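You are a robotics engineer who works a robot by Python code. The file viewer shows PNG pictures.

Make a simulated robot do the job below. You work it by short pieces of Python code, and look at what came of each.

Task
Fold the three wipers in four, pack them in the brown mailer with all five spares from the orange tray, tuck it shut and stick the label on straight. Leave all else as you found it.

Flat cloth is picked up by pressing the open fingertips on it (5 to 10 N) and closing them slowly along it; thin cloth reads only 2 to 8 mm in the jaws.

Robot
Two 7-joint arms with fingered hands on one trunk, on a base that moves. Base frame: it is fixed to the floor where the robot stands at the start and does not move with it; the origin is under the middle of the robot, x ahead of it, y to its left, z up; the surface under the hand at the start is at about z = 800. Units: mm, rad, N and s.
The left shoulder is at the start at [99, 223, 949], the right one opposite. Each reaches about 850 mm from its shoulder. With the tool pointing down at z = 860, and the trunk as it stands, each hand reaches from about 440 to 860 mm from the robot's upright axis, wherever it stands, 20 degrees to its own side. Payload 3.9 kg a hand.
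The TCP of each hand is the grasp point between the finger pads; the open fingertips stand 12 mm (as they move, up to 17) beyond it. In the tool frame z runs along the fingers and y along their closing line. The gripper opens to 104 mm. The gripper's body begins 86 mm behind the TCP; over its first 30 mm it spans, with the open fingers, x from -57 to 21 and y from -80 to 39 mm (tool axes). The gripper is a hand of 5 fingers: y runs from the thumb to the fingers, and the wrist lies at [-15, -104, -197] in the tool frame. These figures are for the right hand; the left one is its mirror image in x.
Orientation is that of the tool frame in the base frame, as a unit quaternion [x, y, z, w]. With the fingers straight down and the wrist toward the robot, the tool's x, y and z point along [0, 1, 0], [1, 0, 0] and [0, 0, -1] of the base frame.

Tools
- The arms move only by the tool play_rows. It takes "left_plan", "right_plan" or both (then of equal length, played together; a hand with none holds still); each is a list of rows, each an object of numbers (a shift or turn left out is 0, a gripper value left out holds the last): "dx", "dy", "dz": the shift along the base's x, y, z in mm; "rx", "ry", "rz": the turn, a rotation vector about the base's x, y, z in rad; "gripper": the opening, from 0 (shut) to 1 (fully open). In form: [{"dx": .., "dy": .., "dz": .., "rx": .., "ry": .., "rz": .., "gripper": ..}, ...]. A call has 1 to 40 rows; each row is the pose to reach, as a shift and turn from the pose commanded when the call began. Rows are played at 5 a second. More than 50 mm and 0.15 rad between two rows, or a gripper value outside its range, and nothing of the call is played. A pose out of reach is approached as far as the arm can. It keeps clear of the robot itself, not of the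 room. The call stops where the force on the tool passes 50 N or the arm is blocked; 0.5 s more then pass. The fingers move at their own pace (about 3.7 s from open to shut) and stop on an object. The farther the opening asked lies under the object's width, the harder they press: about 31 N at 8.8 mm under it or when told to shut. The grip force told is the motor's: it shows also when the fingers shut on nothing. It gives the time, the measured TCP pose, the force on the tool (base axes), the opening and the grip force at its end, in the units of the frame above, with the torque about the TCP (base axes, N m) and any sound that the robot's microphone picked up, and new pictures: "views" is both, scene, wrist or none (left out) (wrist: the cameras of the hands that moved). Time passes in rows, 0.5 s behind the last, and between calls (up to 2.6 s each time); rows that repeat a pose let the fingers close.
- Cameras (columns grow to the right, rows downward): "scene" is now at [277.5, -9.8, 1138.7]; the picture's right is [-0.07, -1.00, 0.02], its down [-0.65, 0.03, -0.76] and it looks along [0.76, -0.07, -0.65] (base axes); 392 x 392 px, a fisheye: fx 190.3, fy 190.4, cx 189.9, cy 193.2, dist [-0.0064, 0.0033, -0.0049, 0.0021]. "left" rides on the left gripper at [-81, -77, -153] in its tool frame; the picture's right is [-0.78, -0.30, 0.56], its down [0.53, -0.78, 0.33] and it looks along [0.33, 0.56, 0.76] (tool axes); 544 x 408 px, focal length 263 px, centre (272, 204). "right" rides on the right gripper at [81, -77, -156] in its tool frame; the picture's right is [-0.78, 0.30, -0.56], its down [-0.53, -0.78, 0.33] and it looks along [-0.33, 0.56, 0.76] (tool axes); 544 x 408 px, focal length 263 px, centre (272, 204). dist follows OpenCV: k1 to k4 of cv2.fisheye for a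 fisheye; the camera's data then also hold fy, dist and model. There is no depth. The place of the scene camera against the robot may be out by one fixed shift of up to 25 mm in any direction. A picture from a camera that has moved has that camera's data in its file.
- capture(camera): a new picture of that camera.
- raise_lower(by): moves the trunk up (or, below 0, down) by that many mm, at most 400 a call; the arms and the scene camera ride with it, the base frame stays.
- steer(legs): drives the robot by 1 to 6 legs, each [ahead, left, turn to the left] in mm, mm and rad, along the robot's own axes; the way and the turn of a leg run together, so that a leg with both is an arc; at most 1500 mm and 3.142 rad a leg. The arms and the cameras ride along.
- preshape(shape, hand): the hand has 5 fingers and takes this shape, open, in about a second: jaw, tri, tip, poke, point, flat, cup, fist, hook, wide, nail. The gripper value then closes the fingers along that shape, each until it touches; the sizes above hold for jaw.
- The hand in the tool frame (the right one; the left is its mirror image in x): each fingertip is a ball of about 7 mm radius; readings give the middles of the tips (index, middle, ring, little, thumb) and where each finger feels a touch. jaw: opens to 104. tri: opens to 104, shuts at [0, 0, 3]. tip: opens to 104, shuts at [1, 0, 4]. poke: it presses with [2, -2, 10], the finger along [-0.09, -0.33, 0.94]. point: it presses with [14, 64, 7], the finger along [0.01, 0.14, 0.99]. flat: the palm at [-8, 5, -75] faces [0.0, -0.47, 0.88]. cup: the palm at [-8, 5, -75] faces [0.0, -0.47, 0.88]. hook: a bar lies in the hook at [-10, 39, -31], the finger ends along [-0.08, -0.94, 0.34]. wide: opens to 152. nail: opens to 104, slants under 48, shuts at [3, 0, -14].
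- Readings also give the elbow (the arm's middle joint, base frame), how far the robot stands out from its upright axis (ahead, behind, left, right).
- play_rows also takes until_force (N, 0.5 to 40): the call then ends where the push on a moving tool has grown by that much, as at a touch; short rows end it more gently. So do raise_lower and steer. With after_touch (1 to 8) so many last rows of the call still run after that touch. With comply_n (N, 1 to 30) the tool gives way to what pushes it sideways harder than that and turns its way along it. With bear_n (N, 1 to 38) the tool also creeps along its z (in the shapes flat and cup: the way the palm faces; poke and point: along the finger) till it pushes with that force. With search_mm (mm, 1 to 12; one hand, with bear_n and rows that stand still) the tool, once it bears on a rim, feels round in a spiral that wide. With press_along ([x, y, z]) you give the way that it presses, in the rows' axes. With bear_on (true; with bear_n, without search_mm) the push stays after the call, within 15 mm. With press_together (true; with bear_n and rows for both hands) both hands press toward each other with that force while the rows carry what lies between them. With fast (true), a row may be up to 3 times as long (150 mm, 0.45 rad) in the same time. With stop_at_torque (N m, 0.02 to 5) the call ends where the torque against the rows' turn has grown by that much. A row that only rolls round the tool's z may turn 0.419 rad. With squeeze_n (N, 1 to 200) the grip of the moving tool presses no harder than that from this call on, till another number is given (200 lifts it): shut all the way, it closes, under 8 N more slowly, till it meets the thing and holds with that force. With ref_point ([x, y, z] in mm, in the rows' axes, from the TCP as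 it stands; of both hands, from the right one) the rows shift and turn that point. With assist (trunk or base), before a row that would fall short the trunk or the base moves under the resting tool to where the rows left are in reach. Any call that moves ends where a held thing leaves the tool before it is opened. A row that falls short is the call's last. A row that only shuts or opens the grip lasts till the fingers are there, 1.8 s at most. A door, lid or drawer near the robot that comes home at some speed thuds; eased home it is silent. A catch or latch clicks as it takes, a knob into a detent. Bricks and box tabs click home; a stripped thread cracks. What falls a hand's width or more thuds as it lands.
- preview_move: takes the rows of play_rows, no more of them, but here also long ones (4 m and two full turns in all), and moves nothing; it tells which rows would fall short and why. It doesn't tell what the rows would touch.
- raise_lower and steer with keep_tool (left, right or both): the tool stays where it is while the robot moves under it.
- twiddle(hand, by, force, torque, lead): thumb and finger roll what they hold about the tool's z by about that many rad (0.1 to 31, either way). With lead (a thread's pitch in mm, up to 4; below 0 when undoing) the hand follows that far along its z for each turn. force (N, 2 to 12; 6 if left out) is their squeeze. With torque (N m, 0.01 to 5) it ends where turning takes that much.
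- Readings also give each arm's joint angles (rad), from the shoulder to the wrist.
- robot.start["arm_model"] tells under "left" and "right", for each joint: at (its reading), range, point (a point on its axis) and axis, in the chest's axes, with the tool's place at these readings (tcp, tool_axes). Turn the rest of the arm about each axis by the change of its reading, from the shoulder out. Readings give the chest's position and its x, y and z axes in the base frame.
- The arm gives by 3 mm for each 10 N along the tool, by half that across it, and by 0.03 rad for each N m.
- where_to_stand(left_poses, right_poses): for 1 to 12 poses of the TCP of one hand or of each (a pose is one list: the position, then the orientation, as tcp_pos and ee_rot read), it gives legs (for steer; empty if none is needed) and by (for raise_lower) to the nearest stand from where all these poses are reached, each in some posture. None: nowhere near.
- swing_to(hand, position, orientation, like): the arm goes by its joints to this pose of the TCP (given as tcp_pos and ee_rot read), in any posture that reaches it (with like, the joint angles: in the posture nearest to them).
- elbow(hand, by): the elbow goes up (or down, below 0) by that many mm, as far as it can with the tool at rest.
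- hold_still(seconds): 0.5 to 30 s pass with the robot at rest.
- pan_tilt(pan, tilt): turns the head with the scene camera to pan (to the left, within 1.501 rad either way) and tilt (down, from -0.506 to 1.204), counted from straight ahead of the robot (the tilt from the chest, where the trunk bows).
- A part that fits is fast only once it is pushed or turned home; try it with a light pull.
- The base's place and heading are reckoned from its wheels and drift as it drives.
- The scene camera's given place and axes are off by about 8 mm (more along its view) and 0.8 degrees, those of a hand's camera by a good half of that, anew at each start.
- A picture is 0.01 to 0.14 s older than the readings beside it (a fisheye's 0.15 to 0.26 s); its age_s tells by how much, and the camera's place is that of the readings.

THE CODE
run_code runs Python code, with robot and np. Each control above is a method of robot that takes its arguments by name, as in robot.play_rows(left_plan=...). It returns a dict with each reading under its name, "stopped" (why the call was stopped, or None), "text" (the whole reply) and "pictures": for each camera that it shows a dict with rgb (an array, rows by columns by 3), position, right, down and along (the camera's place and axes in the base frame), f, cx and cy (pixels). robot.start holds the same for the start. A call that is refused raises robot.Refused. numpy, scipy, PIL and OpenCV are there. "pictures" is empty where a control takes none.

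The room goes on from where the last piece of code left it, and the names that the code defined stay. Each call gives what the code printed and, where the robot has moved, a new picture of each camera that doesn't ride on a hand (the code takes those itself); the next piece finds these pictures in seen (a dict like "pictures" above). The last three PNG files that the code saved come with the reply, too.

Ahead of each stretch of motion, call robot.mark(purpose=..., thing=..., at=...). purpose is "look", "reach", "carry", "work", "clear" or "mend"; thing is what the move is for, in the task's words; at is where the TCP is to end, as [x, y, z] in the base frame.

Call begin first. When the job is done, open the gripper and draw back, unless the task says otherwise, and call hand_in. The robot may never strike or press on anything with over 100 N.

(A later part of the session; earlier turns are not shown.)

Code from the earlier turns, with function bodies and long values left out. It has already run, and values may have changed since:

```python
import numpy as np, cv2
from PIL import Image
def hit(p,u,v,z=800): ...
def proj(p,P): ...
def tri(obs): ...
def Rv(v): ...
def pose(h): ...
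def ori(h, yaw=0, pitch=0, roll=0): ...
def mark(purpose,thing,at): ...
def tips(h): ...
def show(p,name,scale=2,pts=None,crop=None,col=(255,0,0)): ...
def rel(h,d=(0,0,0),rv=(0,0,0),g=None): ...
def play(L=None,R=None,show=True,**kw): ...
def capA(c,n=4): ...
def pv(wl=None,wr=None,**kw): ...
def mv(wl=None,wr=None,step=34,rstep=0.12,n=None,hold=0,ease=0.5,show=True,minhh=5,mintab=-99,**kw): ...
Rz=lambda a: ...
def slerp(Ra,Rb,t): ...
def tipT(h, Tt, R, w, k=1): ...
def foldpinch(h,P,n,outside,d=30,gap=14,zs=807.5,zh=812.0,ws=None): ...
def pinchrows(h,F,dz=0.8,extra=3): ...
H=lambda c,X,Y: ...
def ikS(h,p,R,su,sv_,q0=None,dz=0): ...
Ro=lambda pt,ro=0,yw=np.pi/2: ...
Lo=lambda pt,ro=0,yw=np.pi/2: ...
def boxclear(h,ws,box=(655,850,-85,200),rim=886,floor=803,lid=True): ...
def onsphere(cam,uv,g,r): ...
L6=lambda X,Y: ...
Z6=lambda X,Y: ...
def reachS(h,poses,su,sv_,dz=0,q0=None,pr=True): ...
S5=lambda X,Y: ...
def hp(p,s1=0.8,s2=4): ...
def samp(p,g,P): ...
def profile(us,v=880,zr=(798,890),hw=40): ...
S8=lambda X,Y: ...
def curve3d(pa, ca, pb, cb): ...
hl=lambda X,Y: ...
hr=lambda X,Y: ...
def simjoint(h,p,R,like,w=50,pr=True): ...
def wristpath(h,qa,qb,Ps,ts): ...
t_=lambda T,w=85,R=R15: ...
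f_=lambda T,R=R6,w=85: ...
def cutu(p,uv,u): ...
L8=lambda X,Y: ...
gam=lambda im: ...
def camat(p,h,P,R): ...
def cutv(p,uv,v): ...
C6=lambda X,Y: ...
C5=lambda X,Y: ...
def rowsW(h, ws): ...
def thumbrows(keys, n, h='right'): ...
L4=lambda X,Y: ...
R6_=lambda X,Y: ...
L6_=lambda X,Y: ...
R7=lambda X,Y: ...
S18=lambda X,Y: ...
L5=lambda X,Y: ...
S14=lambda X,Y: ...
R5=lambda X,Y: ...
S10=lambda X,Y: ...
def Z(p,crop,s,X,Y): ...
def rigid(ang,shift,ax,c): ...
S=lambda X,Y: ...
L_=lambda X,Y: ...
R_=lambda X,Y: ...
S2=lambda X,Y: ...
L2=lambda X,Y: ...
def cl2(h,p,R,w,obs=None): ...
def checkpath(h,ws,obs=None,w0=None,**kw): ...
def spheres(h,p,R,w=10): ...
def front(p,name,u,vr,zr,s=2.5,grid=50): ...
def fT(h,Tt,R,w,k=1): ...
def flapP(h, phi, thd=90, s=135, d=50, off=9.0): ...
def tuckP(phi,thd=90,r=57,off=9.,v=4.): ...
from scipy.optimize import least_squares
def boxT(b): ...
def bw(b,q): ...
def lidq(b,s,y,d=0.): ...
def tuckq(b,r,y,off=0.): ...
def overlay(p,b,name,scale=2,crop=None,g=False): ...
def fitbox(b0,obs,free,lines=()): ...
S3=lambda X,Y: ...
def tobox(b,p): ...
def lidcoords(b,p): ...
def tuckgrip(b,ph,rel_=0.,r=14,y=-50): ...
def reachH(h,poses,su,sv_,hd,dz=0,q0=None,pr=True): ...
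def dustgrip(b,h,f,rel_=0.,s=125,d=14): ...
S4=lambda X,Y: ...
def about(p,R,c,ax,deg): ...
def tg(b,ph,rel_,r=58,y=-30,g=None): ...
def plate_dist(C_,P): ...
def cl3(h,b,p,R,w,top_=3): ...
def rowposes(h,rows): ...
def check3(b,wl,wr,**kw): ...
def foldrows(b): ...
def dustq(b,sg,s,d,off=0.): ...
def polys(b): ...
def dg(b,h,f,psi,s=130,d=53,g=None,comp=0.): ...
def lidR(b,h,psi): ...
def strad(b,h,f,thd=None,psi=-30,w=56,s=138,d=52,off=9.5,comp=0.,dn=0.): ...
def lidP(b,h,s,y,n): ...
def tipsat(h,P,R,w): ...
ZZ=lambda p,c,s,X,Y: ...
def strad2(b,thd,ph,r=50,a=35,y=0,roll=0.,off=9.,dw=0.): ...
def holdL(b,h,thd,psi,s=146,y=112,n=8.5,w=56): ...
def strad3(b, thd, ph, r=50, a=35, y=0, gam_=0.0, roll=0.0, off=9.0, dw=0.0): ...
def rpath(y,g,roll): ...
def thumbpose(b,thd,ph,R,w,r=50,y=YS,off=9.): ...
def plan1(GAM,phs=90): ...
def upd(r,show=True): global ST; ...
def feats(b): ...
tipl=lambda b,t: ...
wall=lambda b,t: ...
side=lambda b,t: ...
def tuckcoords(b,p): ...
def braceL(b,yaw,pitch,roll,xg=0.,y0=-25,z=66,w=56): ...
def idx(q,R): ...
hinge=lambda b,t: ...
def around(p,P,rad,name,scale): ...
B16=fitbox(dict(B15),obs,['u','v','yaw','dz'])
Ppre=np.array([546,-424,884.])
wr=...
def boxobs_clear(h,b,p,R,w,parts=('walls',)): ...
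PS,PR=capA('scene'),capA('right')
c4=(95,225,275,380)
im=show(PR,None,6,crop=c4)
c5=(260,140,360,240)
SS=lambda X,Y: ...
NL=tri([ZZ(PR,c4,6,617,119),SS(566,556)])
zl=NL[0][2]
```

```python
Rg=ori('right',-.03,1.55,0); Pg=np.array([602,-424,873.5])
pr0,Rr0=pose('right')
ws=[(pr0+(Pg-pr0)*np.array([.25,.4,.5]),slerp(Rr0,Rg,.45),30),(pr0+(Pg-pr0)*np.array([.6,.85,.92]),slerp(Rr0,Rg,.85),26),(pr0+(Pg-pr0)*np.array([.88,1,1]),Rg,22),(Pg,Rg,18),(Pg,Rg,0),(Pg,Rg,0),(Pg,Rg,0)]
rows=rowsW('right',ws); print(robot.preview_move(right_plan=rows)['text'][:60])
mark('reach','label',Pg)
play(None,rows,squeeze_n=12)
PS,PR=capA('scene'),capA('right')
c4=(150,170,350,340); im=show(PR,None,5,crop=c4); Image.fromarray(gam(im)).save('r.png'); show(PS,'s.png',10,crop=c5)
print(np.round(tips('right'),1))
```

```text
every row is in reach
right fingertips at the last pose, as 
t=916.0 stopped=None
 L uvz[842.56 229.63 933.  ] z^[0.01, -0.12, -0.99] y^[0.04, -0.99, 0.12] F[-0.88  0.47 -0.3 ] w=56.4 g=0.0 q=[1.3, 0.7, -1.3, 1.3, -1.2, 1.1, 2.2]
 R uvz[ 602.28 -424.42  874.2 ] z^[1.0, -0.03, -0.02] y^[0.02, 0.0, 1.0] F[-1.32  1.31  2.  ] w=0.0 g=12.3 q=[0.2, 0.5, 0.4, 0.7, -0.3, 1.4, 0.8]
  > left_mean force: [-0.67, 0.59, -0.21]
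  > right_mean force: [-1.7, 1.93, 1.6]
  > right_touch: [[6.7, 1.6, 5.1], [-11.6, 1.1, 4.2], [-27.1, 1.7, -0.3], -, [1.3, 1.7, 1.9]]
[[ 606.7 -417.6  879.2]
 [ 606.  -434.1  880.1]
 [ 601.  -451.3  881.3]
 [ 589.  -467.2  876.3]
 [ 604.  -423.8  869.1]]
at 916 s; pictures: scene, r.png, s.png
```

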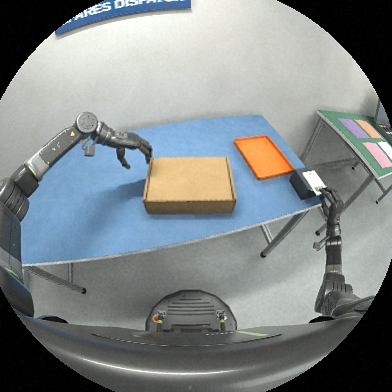

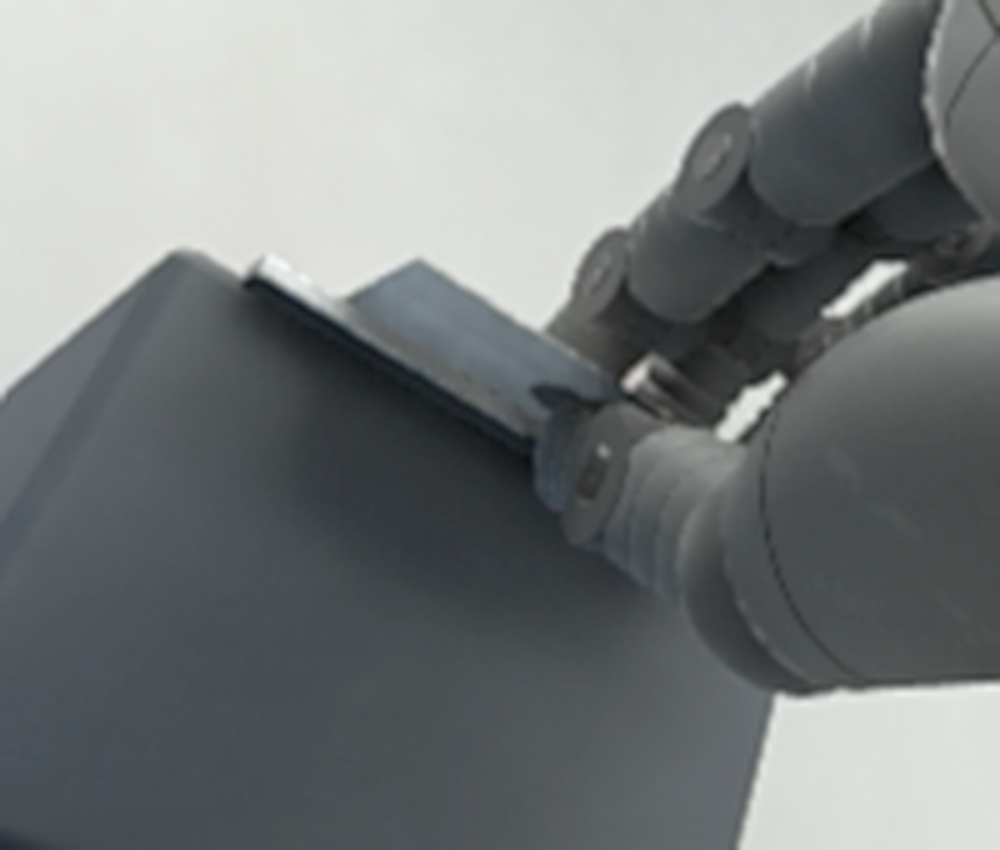

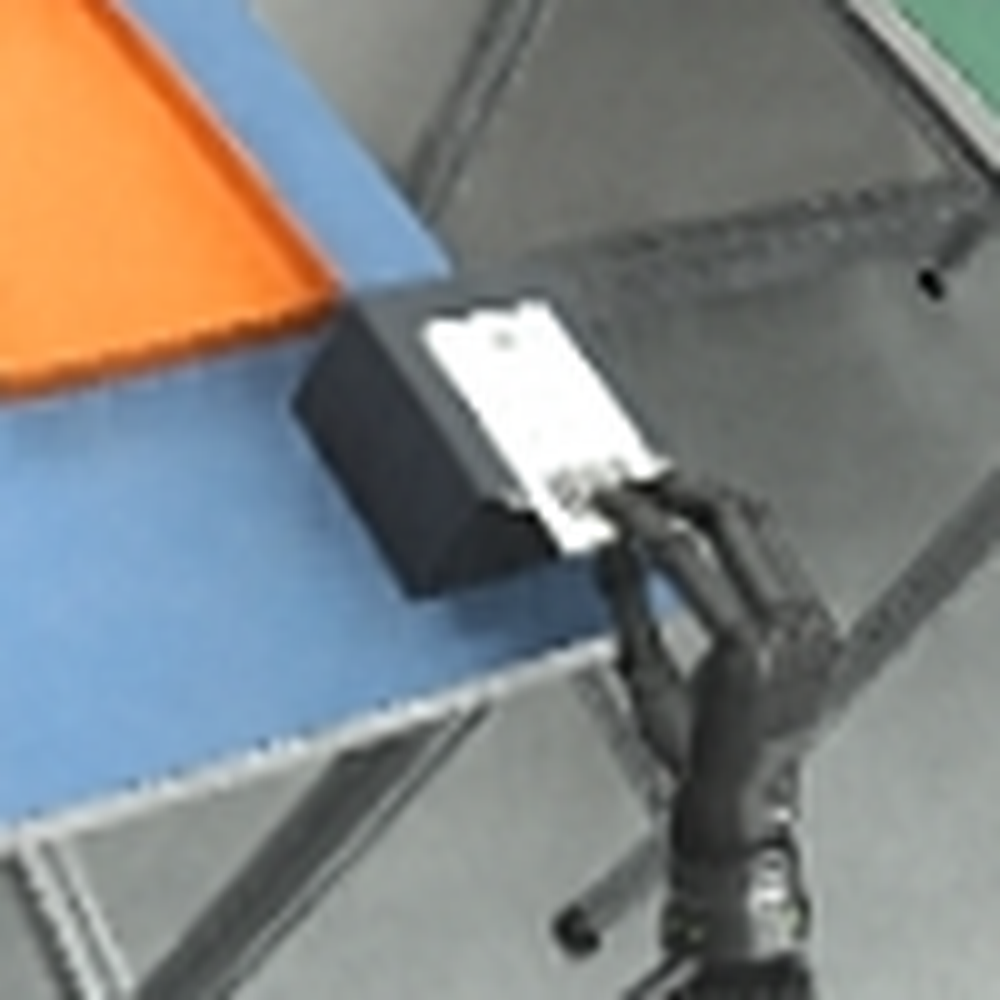

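```python
rows=[rel('right',d) for d in ((-2,0,4),(-5,0,9),(-9,0,15),(-14,0,22),(-20,0,29))]
mark('work','label, off the printer',pose('right')[0]+[-20,0,29])
play(None,rows,until_force=8)
PS,PR=capA('scene'),capA('right')
c4=(130,170,350,380); im=show(PR,None,4.5,crop=c4); Image.fromarray(gam(im)).save('r.png'); show(PS,'s.png',10,crop=c5)
print(np.round(tips('right'),1))
```

```text
t=918.1 stopped=None
 L uvz[842.51 229.32 933.1 ] z^[0.01, -0.12, -0.99] y^[0.04, -0.99, 0.12] F[-0.67  0.4  -0.2 ] w=56.4 g=0.1 q=[1.3, 0.7, -1.3, 1.3, -1.2, 1.1, 2.2]
 R uvz[ 581.9  -424.23  902.3 ] z^[1.0, -0.03, -0.02] y^[0.02, -0.0, 1.0] F[-2.44  1.94 -1.7 ] w=0.0 g=12.2 q=[0.1, 0.5, 0.5, 1.0, -0.3, 1.2, 0.9]
  > right_touch: [[7.2, 0.6, 3.6], [-11.0, 0.6, 2.8], -, -, [0.9, 0.4, 2.7]]
[[ 585.7 -416.7  908.1]
 [ 585.7 -433.9  908.2]
 [ 581.6 -450.7  907.5]
 [ 568.7 -467.   904.4]
 [ 583.6 -423.6  897.2]]
at 918 s; pictures: scene, r.png, s.png
```

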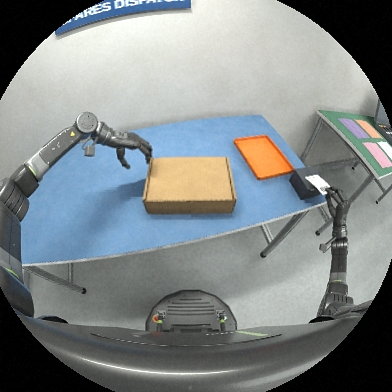

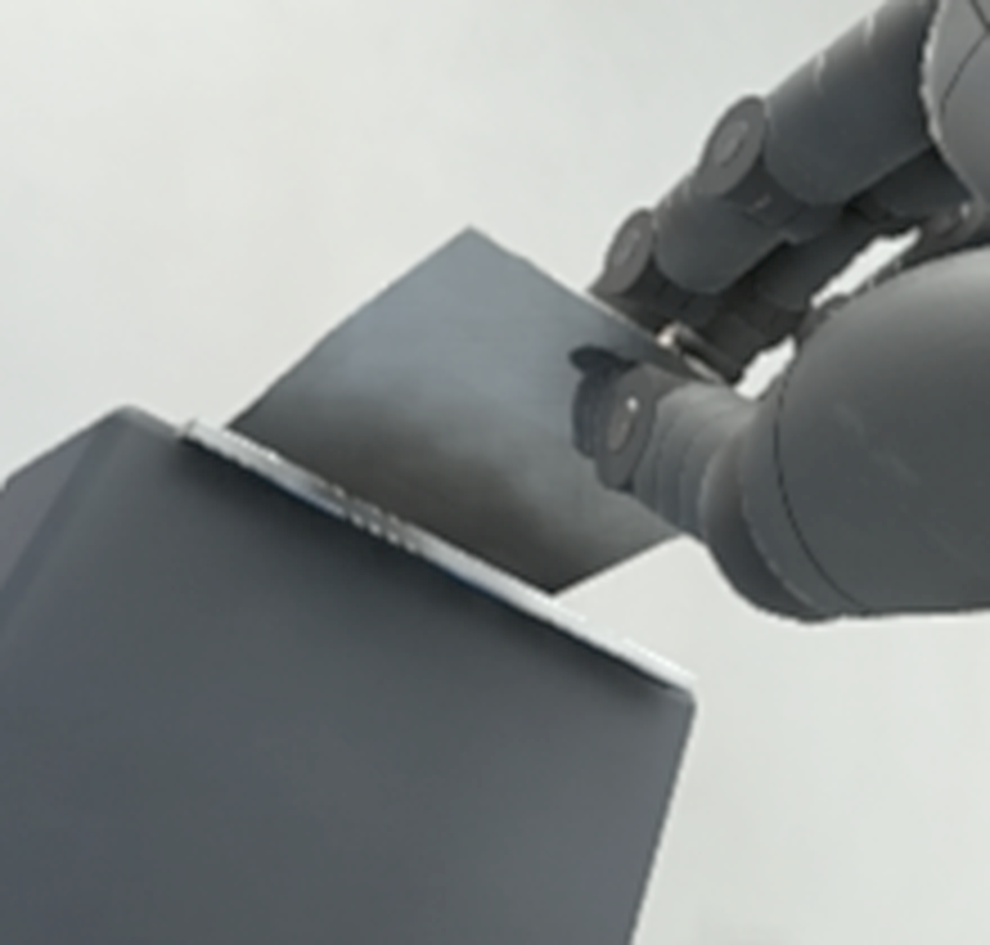

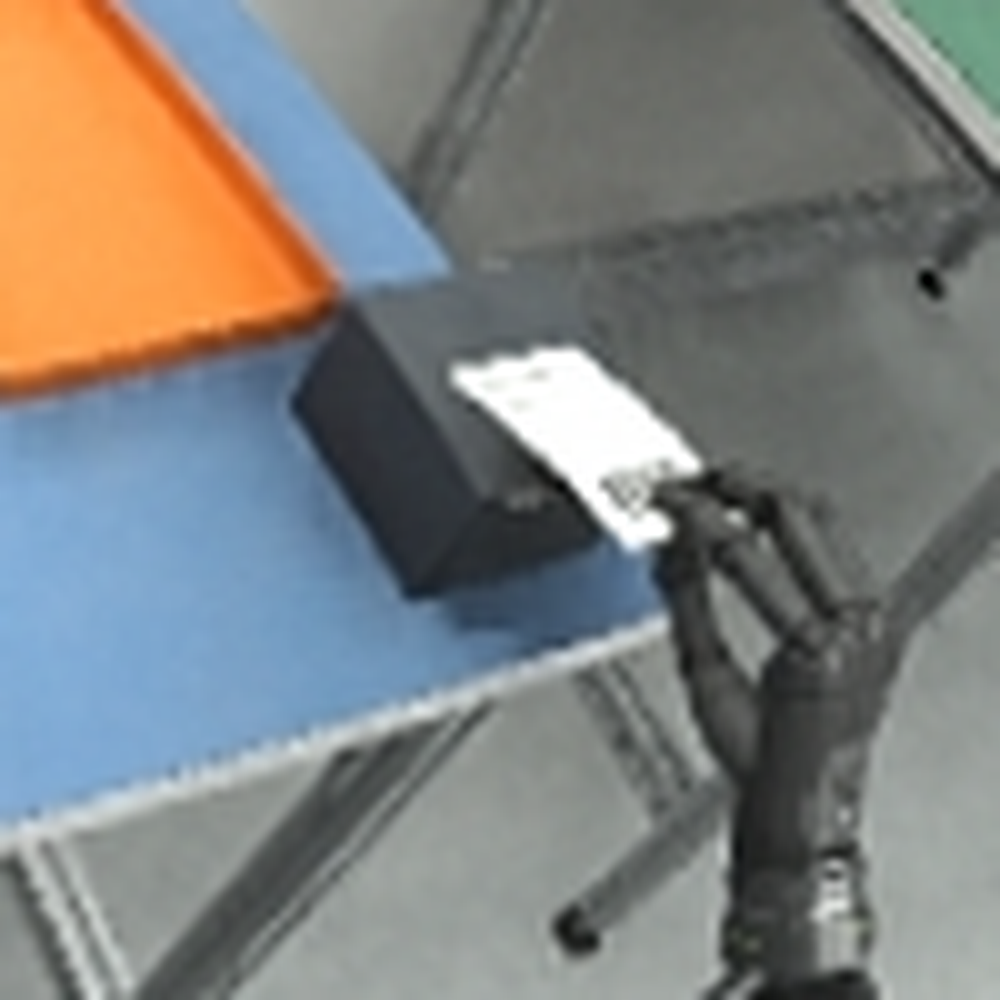

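```python
pr0,Rr0=pose('right'); yb=np.radians(-13.2)
Rpp=Rz(yb)@ori('right',0,1.35,0); Ppp=bw(B16,[-150,2,0]); Ppp[2]=992
wr=[(np.array([574,-415,962.]),Rr0),(np.array([600,-300,1000.]),slerp(Rr0,Rpp,.25)),(np.array([685,-60,1004.]),slerp(Rr0,Rpp,.8)),(Ppp,Rpp)]
for pit in (0.8,1.0,1.2):
    Rpl=Rz(yb)@ori('right',0,pit,0)
    for hz in (25,35,45): print(pit,hz,cl3('right',B16,bw(B16,[-148,2,86+hz]),Rpl,0,2))
    pv(None,wr+[(bw(B16,[-148,2,86+25]),Rpl),(bw(B16,[-200,2,86+45]),Rpl)],step=38)
print(np.round(Ppp))
```

```text
0.8 25 [('lid', (6, 16)), ('tuck', (18, 17))]
0.8 35 [('lid', (16, 16)), ('tuck', (27, 17))]
0.8 45 [('lid', (26, 16)), ('front', (37, 17))]
27 rows: every row is in reach || hand-hand (130, 23, 19, 19)  table (np.float64(91.1), 0, 'right', 18)
1.0 25 [('lid', (6, 16)), ('tuck', (13, 17))]
1.0 35 [('lid', (16, 16)), ('front', (22, 17))]
1.0 45 [('lid', (26, 16)), ('front', (31, 17))]
24 rows: every row is in reach || hand-hand (130, 18, 9, 12)  table (np.float64(91.3), 20, 'right', 4)
1.2 25 [('lid', (2, 17)), ('front', (5, 18))]
1.2 35 [('front', (11, 18)), ('lid', (12, 17))]
1.2 45 [('front', (19, 18)), ('lid', (20, 18))]
23 rows: every row is in reach || hand-hand (131, 17, 9, 12)  table (np.float64(56.9), 19, 'right', 3)
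[728.  75. 992.]
at 918 s; pictures: scene
```

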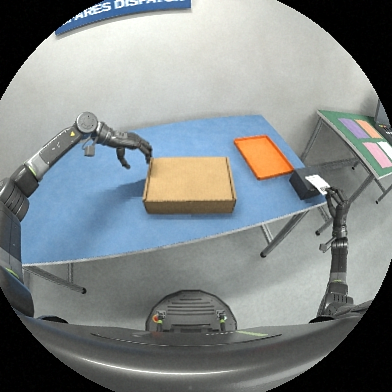

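```python
mark('carry','label',Ppp)
mv(None,wr,step=36)
PS,PL,PR=capA('scene'),capA('left'),capA('right')
show(PR,'r.png',2); show(PL,'l.png',2); cS3=(130,130,250,250); show(PS,'s.png',8,crop=cS3)
```

```text
18 rows hand-hand (133, 17, 9, 12)  table (np.float64(93.3), 0, 'right', 18)
t=924.8 stopped=None
 L uvz[843.17 230.94 932.6 ] z^[0.01, -0.12, -0.99] y^[0.04, -0.99, 0.12] F[-0.64  0.81 -0.5 ] w=56.4 g=0.1 q=[1.3, 0.7, -1.3, 1.3, -1.2, 1.1, 2.2]
 R uvz[728.55  75.17 992.3 ] z^[0.95, -0.22, -0.22] y^[0.21, -0.05, 0.98] F[-2.19  1.68 -1.7 ] w=0.0 g=12.4 q=[0.3, 0.2, -1.0, 1.8, 1.6, 1.0, -1.6]
  > right_touch: [[6.2, 1.3, 4.1], [-10.9, 0.8, 3.3], -, -, [1.7, -0.4, 3.1]]
at 925 s; pictures: scene, r.png, l.png, s.png
```

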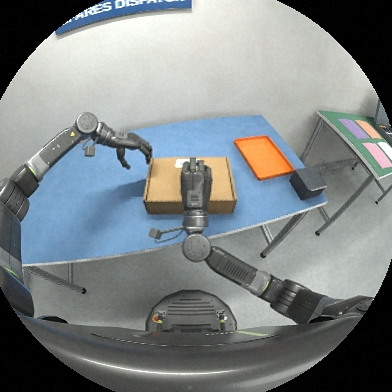

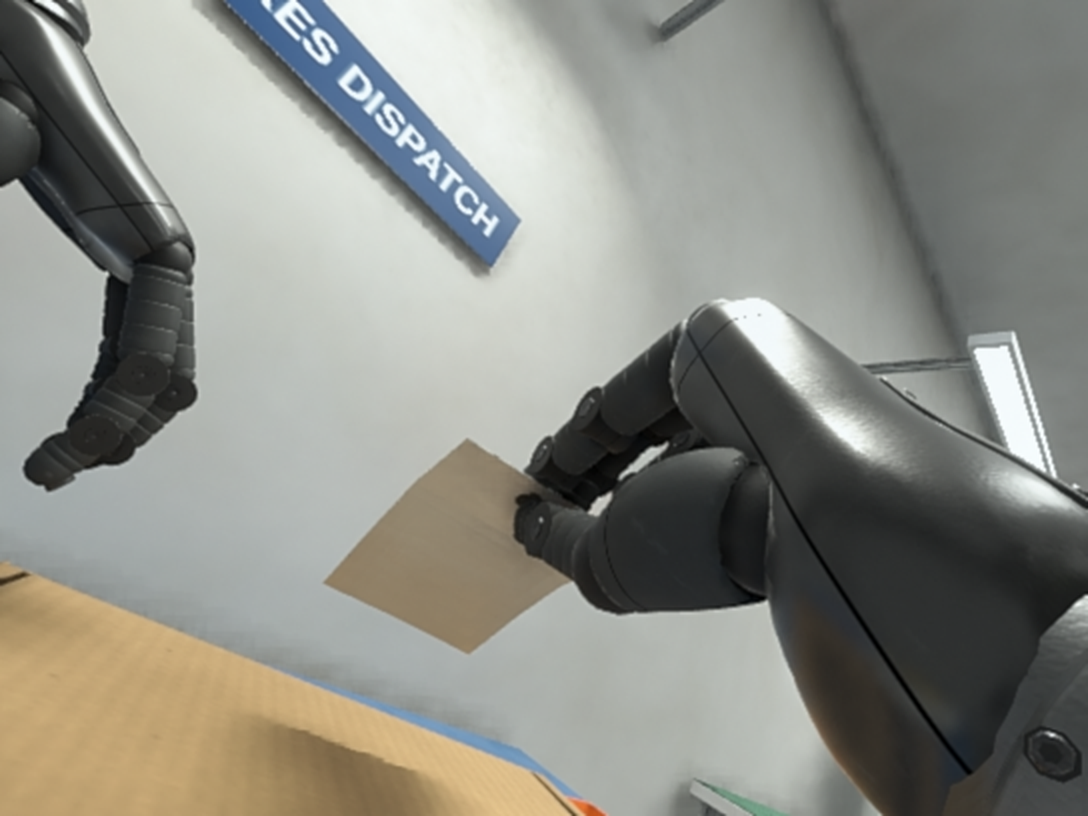

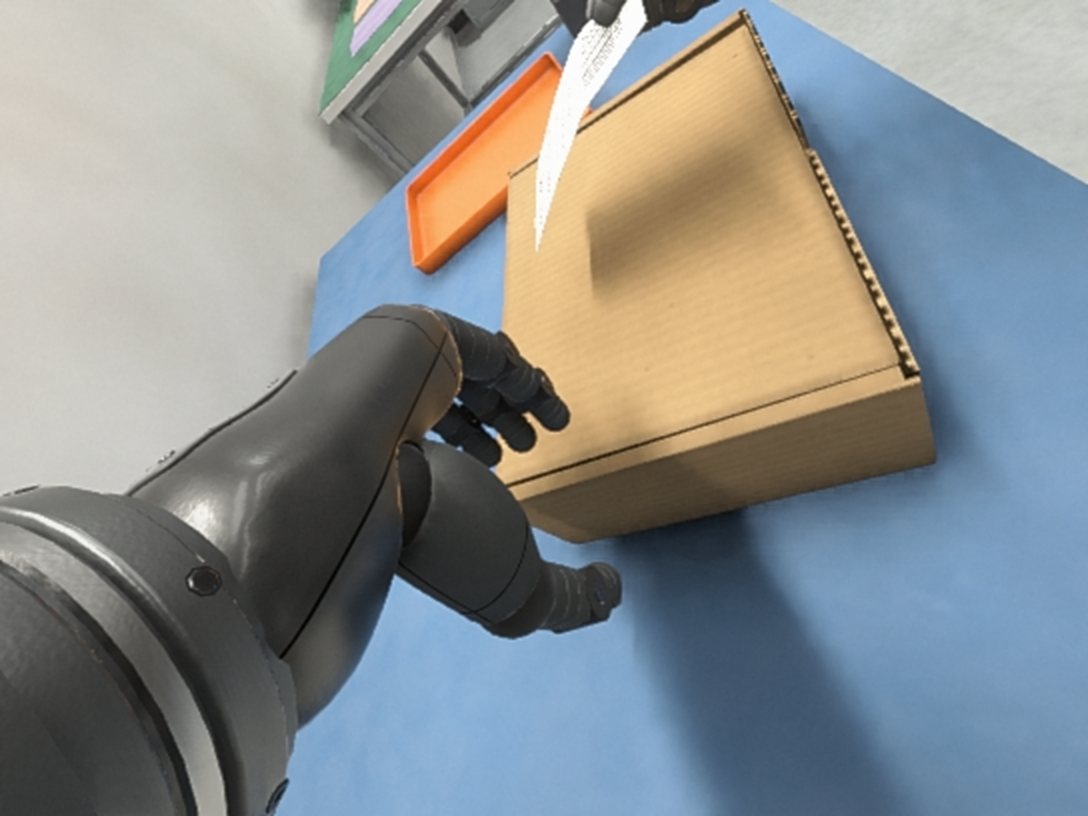

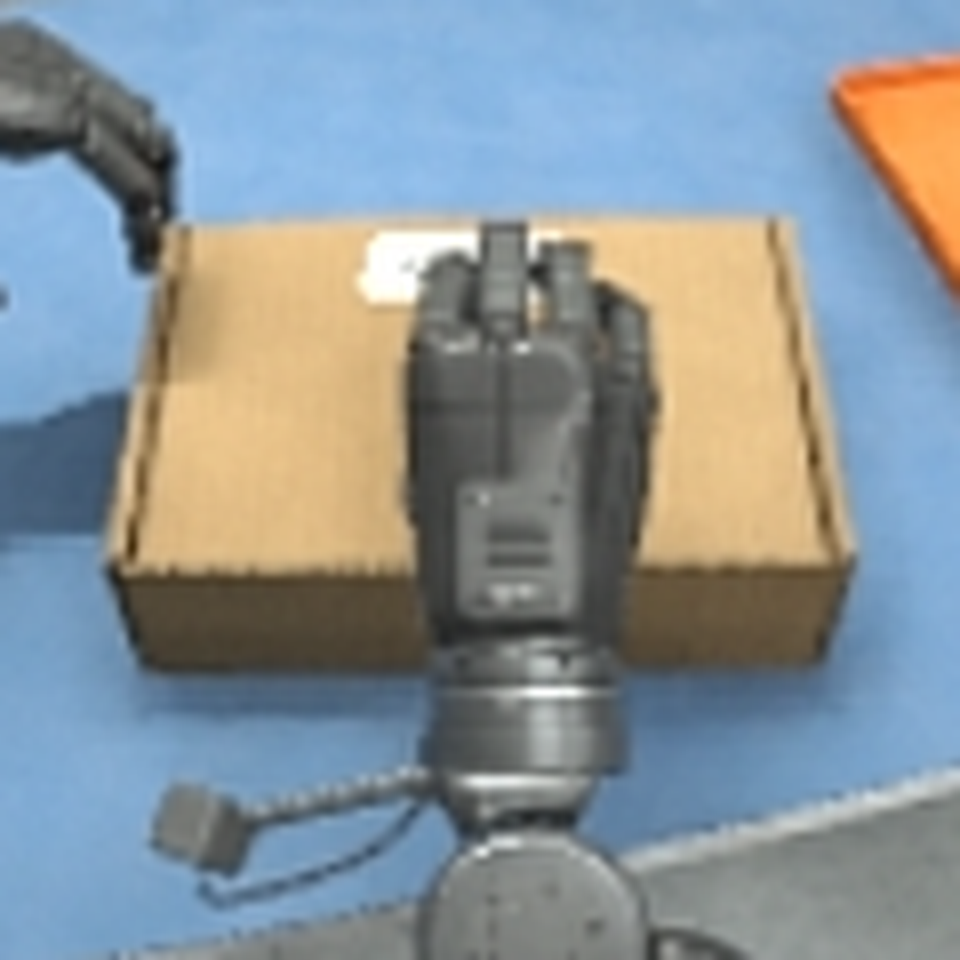

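```python
c6=(150,205,300,340); show(PR,'r.png',7,crop=c6); c7=(250,0,350,135); show(PL,'l.png',7,crop=c7); c8=(165,150,215,180); show(PS,'s.png',18,crop=c8)
```

```text
at 925 s; pictures: r.png, l.png, s.png
```

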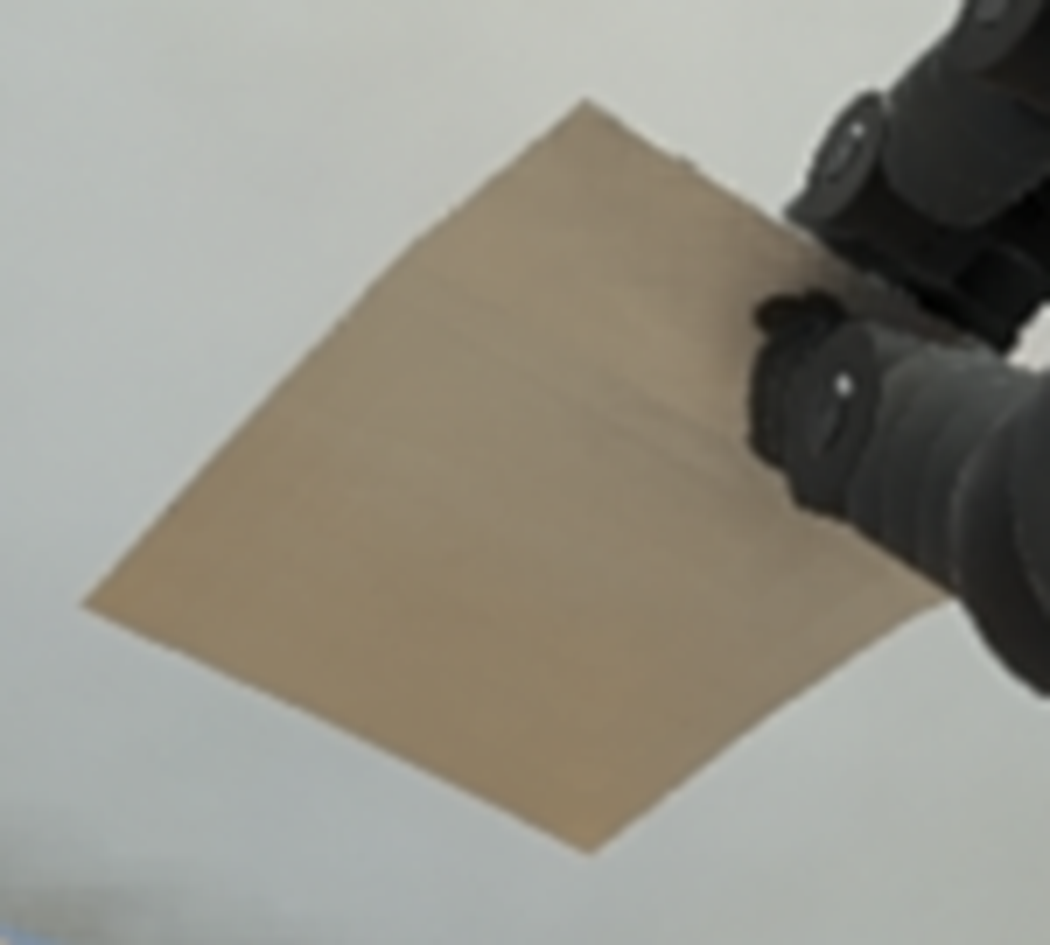

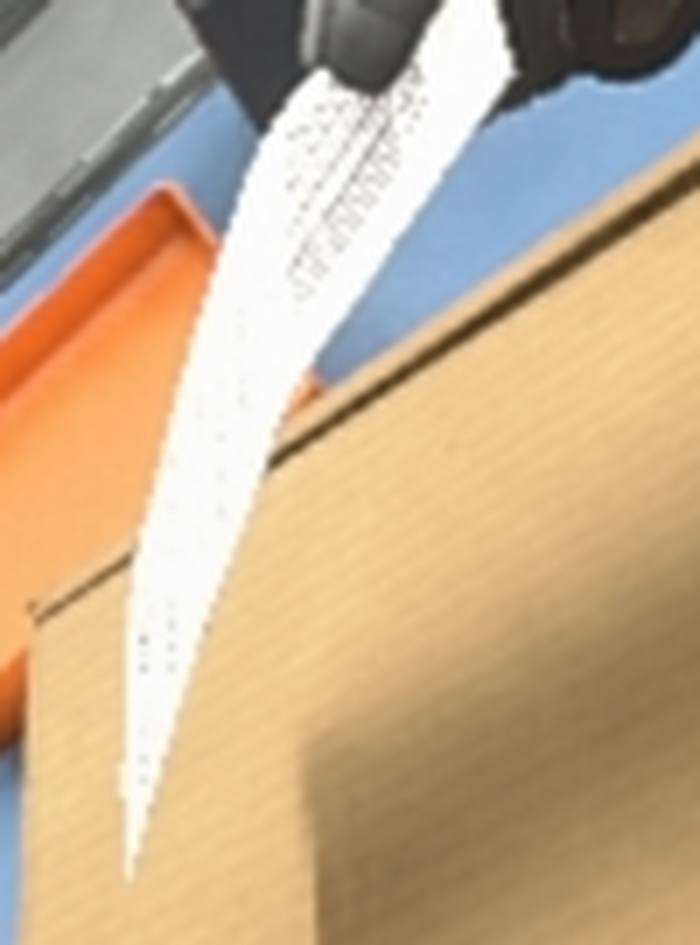

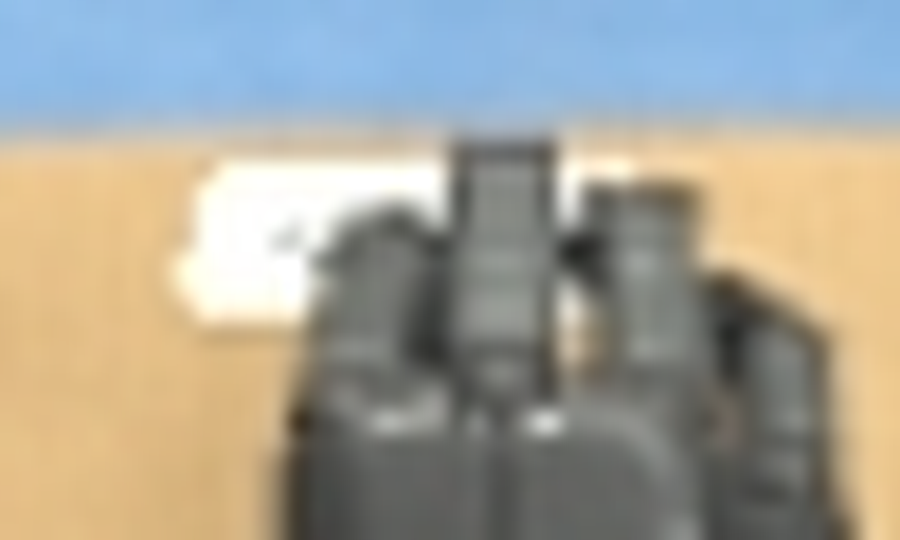

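```python
def labpt(m,t,yy):
    # t: 0..1 along the label, yy: -1..1 across
    Rl=Rz(np.radians(m['yaw']))@Rv([np.radians(m['roll']),0,0]); q=np.zeros(3); L_=m['Ln']*t
    for a in (m['a1'],m['a2'],m['a3']):
        d=min(L_,m['Ln']/3); q=q+d*np.array([np.cos(np.radians(a)),0,-np.sin(np.radians(a))]); L_-=d
    return np.array([m['x'],m['y'],m['z']])+Rl@(q+[0,yy*m['Wd']/2,0])
def fitlab(b,m0,free,pts,lines):
    def res(x):
        m=dict(m0,**dict(zip(free,x))); out=[]
        for (t,yy),(p,X,Y) in pts: out+=list(proj(p,bw(b,labpt(m,t,yy))[None])[0]-[X,Y])
        for fn,(p,X,Y) in lines:
            q=proj(p,bw(b,np.array([labpt(m,*fn(s)) for s in np.linspace(0,1,61)]))); P_=np.array([X,Y]); i=min(np.nanargmin(np.linalg.norm((q[1:]+q[:-1])/2-P_,axis=1)),59); e=q[i+1]-q[i]; e/=np.linalg.norm(e); d=P_-q[i]; out.append(e[0]*d[1]-e[1]*d[0])
        return np.array(out)
    s=least_squares(res,[m0[k] for k in free],loss='soft_l1',f_scale=1.); m=dict(m0,**dict(zip(free,s.x))); print({k:round(float(v),1) for k,v in m.items()}); print(np.round(res(s.x),1).tolist()); return m
eL=lambda s:(s,1); eR=lambda s:(s,-1); eN=lambda s:(0,1-2*s); eF=lambda s:(1,1-2*s)
r6=lambda X,Y:ZZ(PR,c6,7,X,Y); l7=lambda X,Y:ZZ(PL,c7,7,X,Y)
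pts=[((0,1),r6(587,97)),((1,1),r6(79,605)),((1,-1),r6(592,857)),((0,1),l7(516,70)),((1,1),l7(129,885))]
lines=[(eN,r6(785,228)),(eL,r6(400,253)),(eL,r6(240,425)),(eR,r6(935,603)),(eR,r6(760,722)),(eL,l7(298,385)),(eL,l7(210,620)),(eR,l7(262,140)),(eR,l7(185,360))]
m0=dict(x=-160,y=0,z=196,yaw=0,roll=0,a1=15,a2=35,a3=40,Wd=79,Ln=119)
M1=fitlab(B16,m0,list(m0),pts,lines)
M2=fitlab(B16,dict(M1),['x','y','z','yaw','roll','a1','a2','a3'],pts[:3],lines[:5])
print('TCP',np.round(tobox(B16,pose('right')[0]),1),[np.round(labpt(M1,t,y),1).tolist() for t,y in((0,1),(0,-1),(1,1),(1,-1))])
show(PS,'s.png',18,crop=c8,pts=bw(B16,np.array([labpt(M1,t,y) for t in (0,1/3,2/3,1) for y in (1,-1)])))
show(PL,'l.png',7,crop=c7,pts=bw(B16,np.array([labpt(M1,t,y) for t in (0,1/3,2/3,1) for y in (1,-1)])))
overlay(PL,B16,'r.png',2)
```

```text
{'x': -161.2, 'y': 2.4, 'z': 195.6, 'yaw': -0.9, 'roll': 1.3, 'a1': 18.8, 'a2': 36.3, 'a3': 42.4, 'Wd': 77.1, 'Ln': 115.9}
[1.6, 0.2, 0.3, -0.4, 0.6, 0.1, 0.2, 4.0, 0.3, 1.8, 0.8, 0.1, -0.3, -0.4, -0.0, 0.3, -0.6, -0.0, 0.8]
{'x': -159.2, 'y': 2.8, 'z': 195.7, 'yaw': -1.2, 'roll': 1.1, 'a1': 21.6, 'a2': 35.6, 'a3': 40.7, 'Wd': 77.1, 'Ln': 115.9}
[-0.1, 0.1, 0.0, -0.0, -0.0, 0.0, 0.1, 0.1, -0.1, -0.1, 0.1]
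TCP [-149.3    2.1  193.2] [[-160.6, 41.0, 196.4], [-161.8, -36.1, 194.7], [-64.4, 40.9, 135.1], [-65.5, -36.2, 133.4]]
at 925 s; pictures: s.png, l.png, r.png
```

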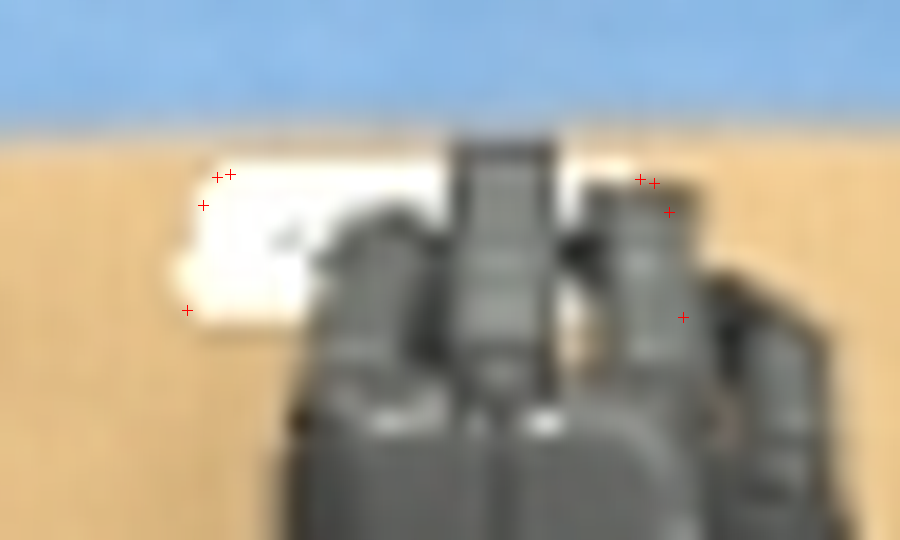

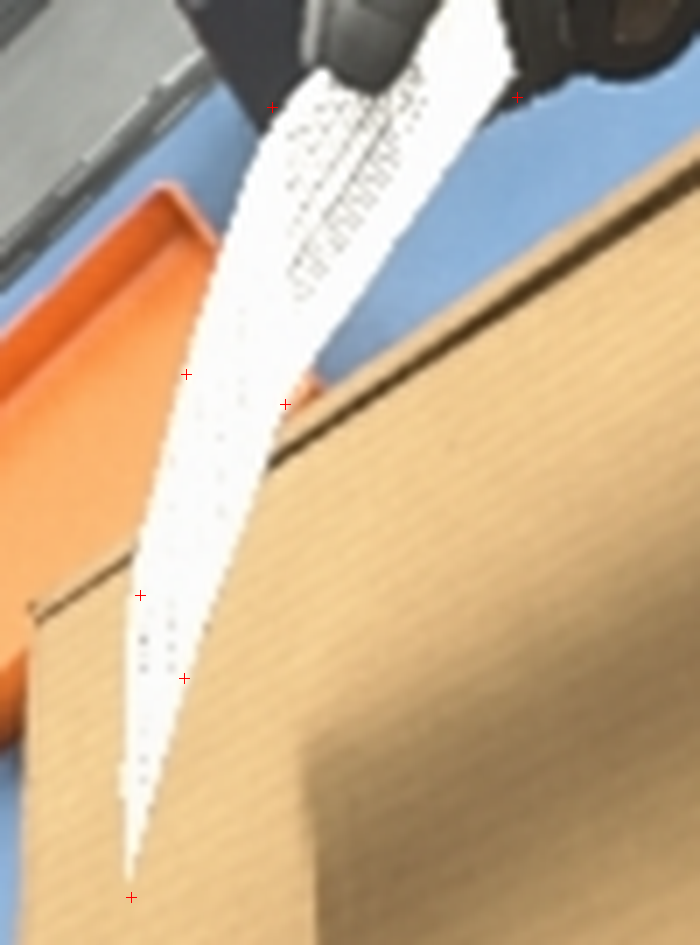

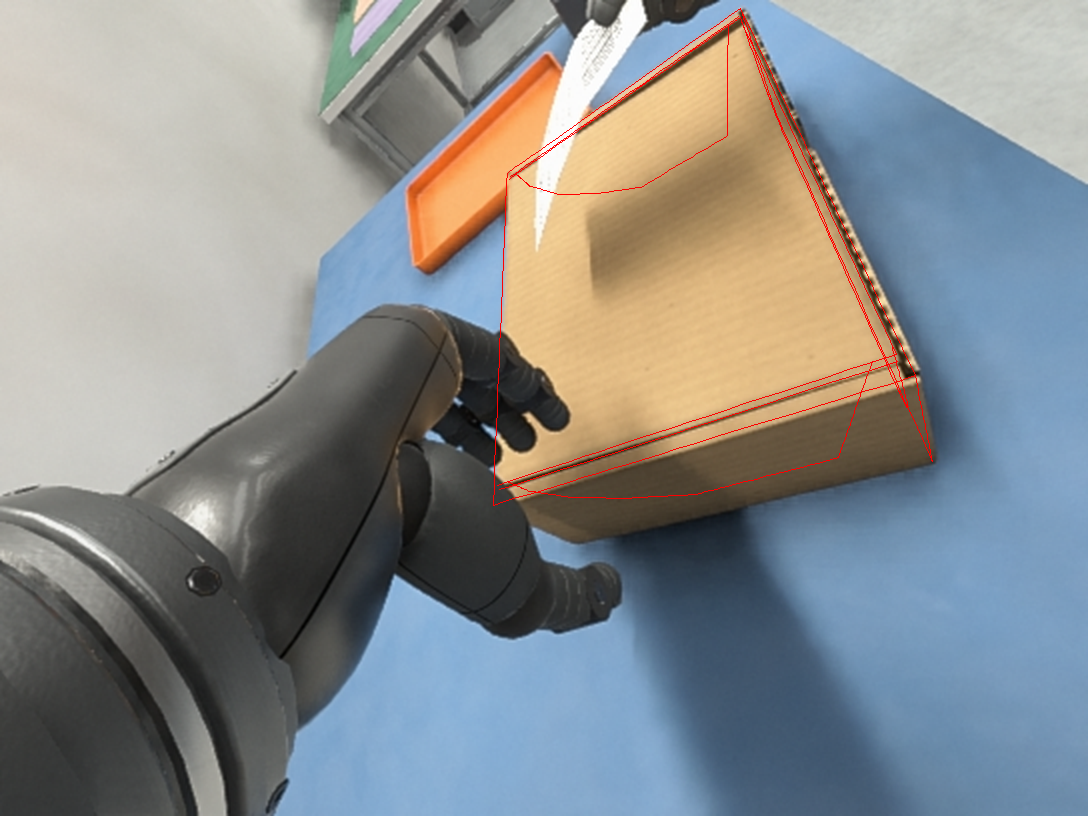

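```python
B17=dict(B16,yaw=-13.2); Rb17,_=boxT(B17); ex,ey=Rb17[:,0],Rb17[:,1]
pr0,Rr0=pose('right'); pl0,Rl0=pose('left')
mm=dict(M1,yaw=-1.05,roll=1.2); el=boxT(B16)[0]@(labpt(mm,1,1)-labpt(mm,1,-1)); el/=np.linalg.norm(el)
Q=Rv(np.cross(el,ey)); Rsq=Q@Rr0; print(np.degrees(np.cross(el,ey)))
def rp(x_,hh,pit): 
    P=bw(B17,[x_,-0.3,0]); P[2]=885.5+hh; return P,Rv(ey*(1.35-pit))@Rsq
wr=[rp(-127,72,1.35),rp(-124.5,59,1.35),rp(-131.5,46,1.26),rp(-136,35,1.16),rp(-138.3,27,1.08)]
print([np.round(w[1][:,2],2).tolist() for w in wr])
RLq=Rz(np.radians(-13.2))@ori('left',1.5,0,0)
def lp(x_,y_,hh,R=RLq):
    P=bw(B17,[x_,y_,0]); P[2]=885.5+11.3+hh; return P,R
Pl=lp(-58,25,34)[0]
wl=[(pl0+(Pl-pl0)*np.array([f,f,0])+[0,0,dz_],slerp(Rl0,RLq,f),42) for f,dz_ in ((.3,8),(.5,10),(.7,8),(.88,3),(1,Pl[2]-pl0[2]))]
pv(wl,wr,step=20); check3(B17,wl,wr,step=20)
pv(wl+[lp(-58,0,0)],wr+[wr[-1]],step=20)
pv(wl+[lp(-58,0,0),lp(-58,0,0),lp(-145,0,-2)],wr+[wr[-1],rp(-260,60,1.1),rp(-260,60,1.1)],step=30)
```

```text
[-1.17  0.27  0.91]
[[0.95, -0.21, -0.22], [0.95, -0.21, -0.22], [0.93, -0.21, -0.3], [0.9, -0.2, -0.4], [0.86, -0.19, -0.47]]
9 rows: every row is in reach || hand-hand (51, 6, 19, 12)  table (np.float64(42.1), 4, 'right', 3)
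left [('lid', 39), ('lid', 41), ('left', 40), ('lid', 40), ('lid', 41), ('lid', 40), ('lid', 37), ('lid', 34), ('lid', 31)]
right [('front', 54), ('lid', 40), ('lid', 28), ('lid', 19), ('lid', 11), ('front', 9), ('front', 8), ('front', 7), ('front', 7)]
11 rows: every row is in reach || hand-hand (52, 6, 19, 12)  table (np.float64(41.7), 4, 'right', 3)
16 rows: every row is in reach || hand-hand (52, 4, 19, 12)  table (np.float64(40.8), 3, 'right', 3)
at 925 s; pictures: scene
```

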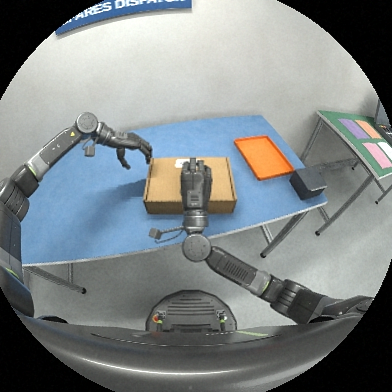

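```python
wl=[lp(-60,100,42)+(42,)]; wr=[rp(-126,70,1.35)]
mark('carry','label',wr[-1][0])
mv(wl,wr,step=18)
PS,PL,PR=capA('scene'),capA('left'),capA('right')
show(PR,'r.png',2); show(PL,'l.png',2); show(PS,'s.png',8,crop=cS3)
```

```text
5 rows hand-hand (62, 4, 9, 12)  table (np.float64(52.1), 4, 'right', 3)
t=926.5 stopped=None
 L uvz[836.87 150.35 938.6 ] z^[-0.0, 0.0, -1.0] y^[-0.16, -0.99, -0.0] F[-0.62  0.71  0.  ] w=43.2 g=0.0 q=[1.4, 0.4, -1.4, 1.0, -1.2, 1.2, 2.1]
 R uvz[750.04  67.35 954.7 ] z^[0.95, -0.21, -0.22] y^[0.22, -0.02, 0.98] F[-2.11  1.79 -1.5 ] w=0.0 g=12.2 q=[0.3, 0.2, -1.0, 1.7, 1.5, 1.0, -1.4]
  > right_touch: [[6.1, 0.7, 3.9], [-11.1, 0.5, 3.3], -, -, [0.3, 0.2, 2.9]]
at 926 s; pictures: scene, r.png, l.png, s.png
```

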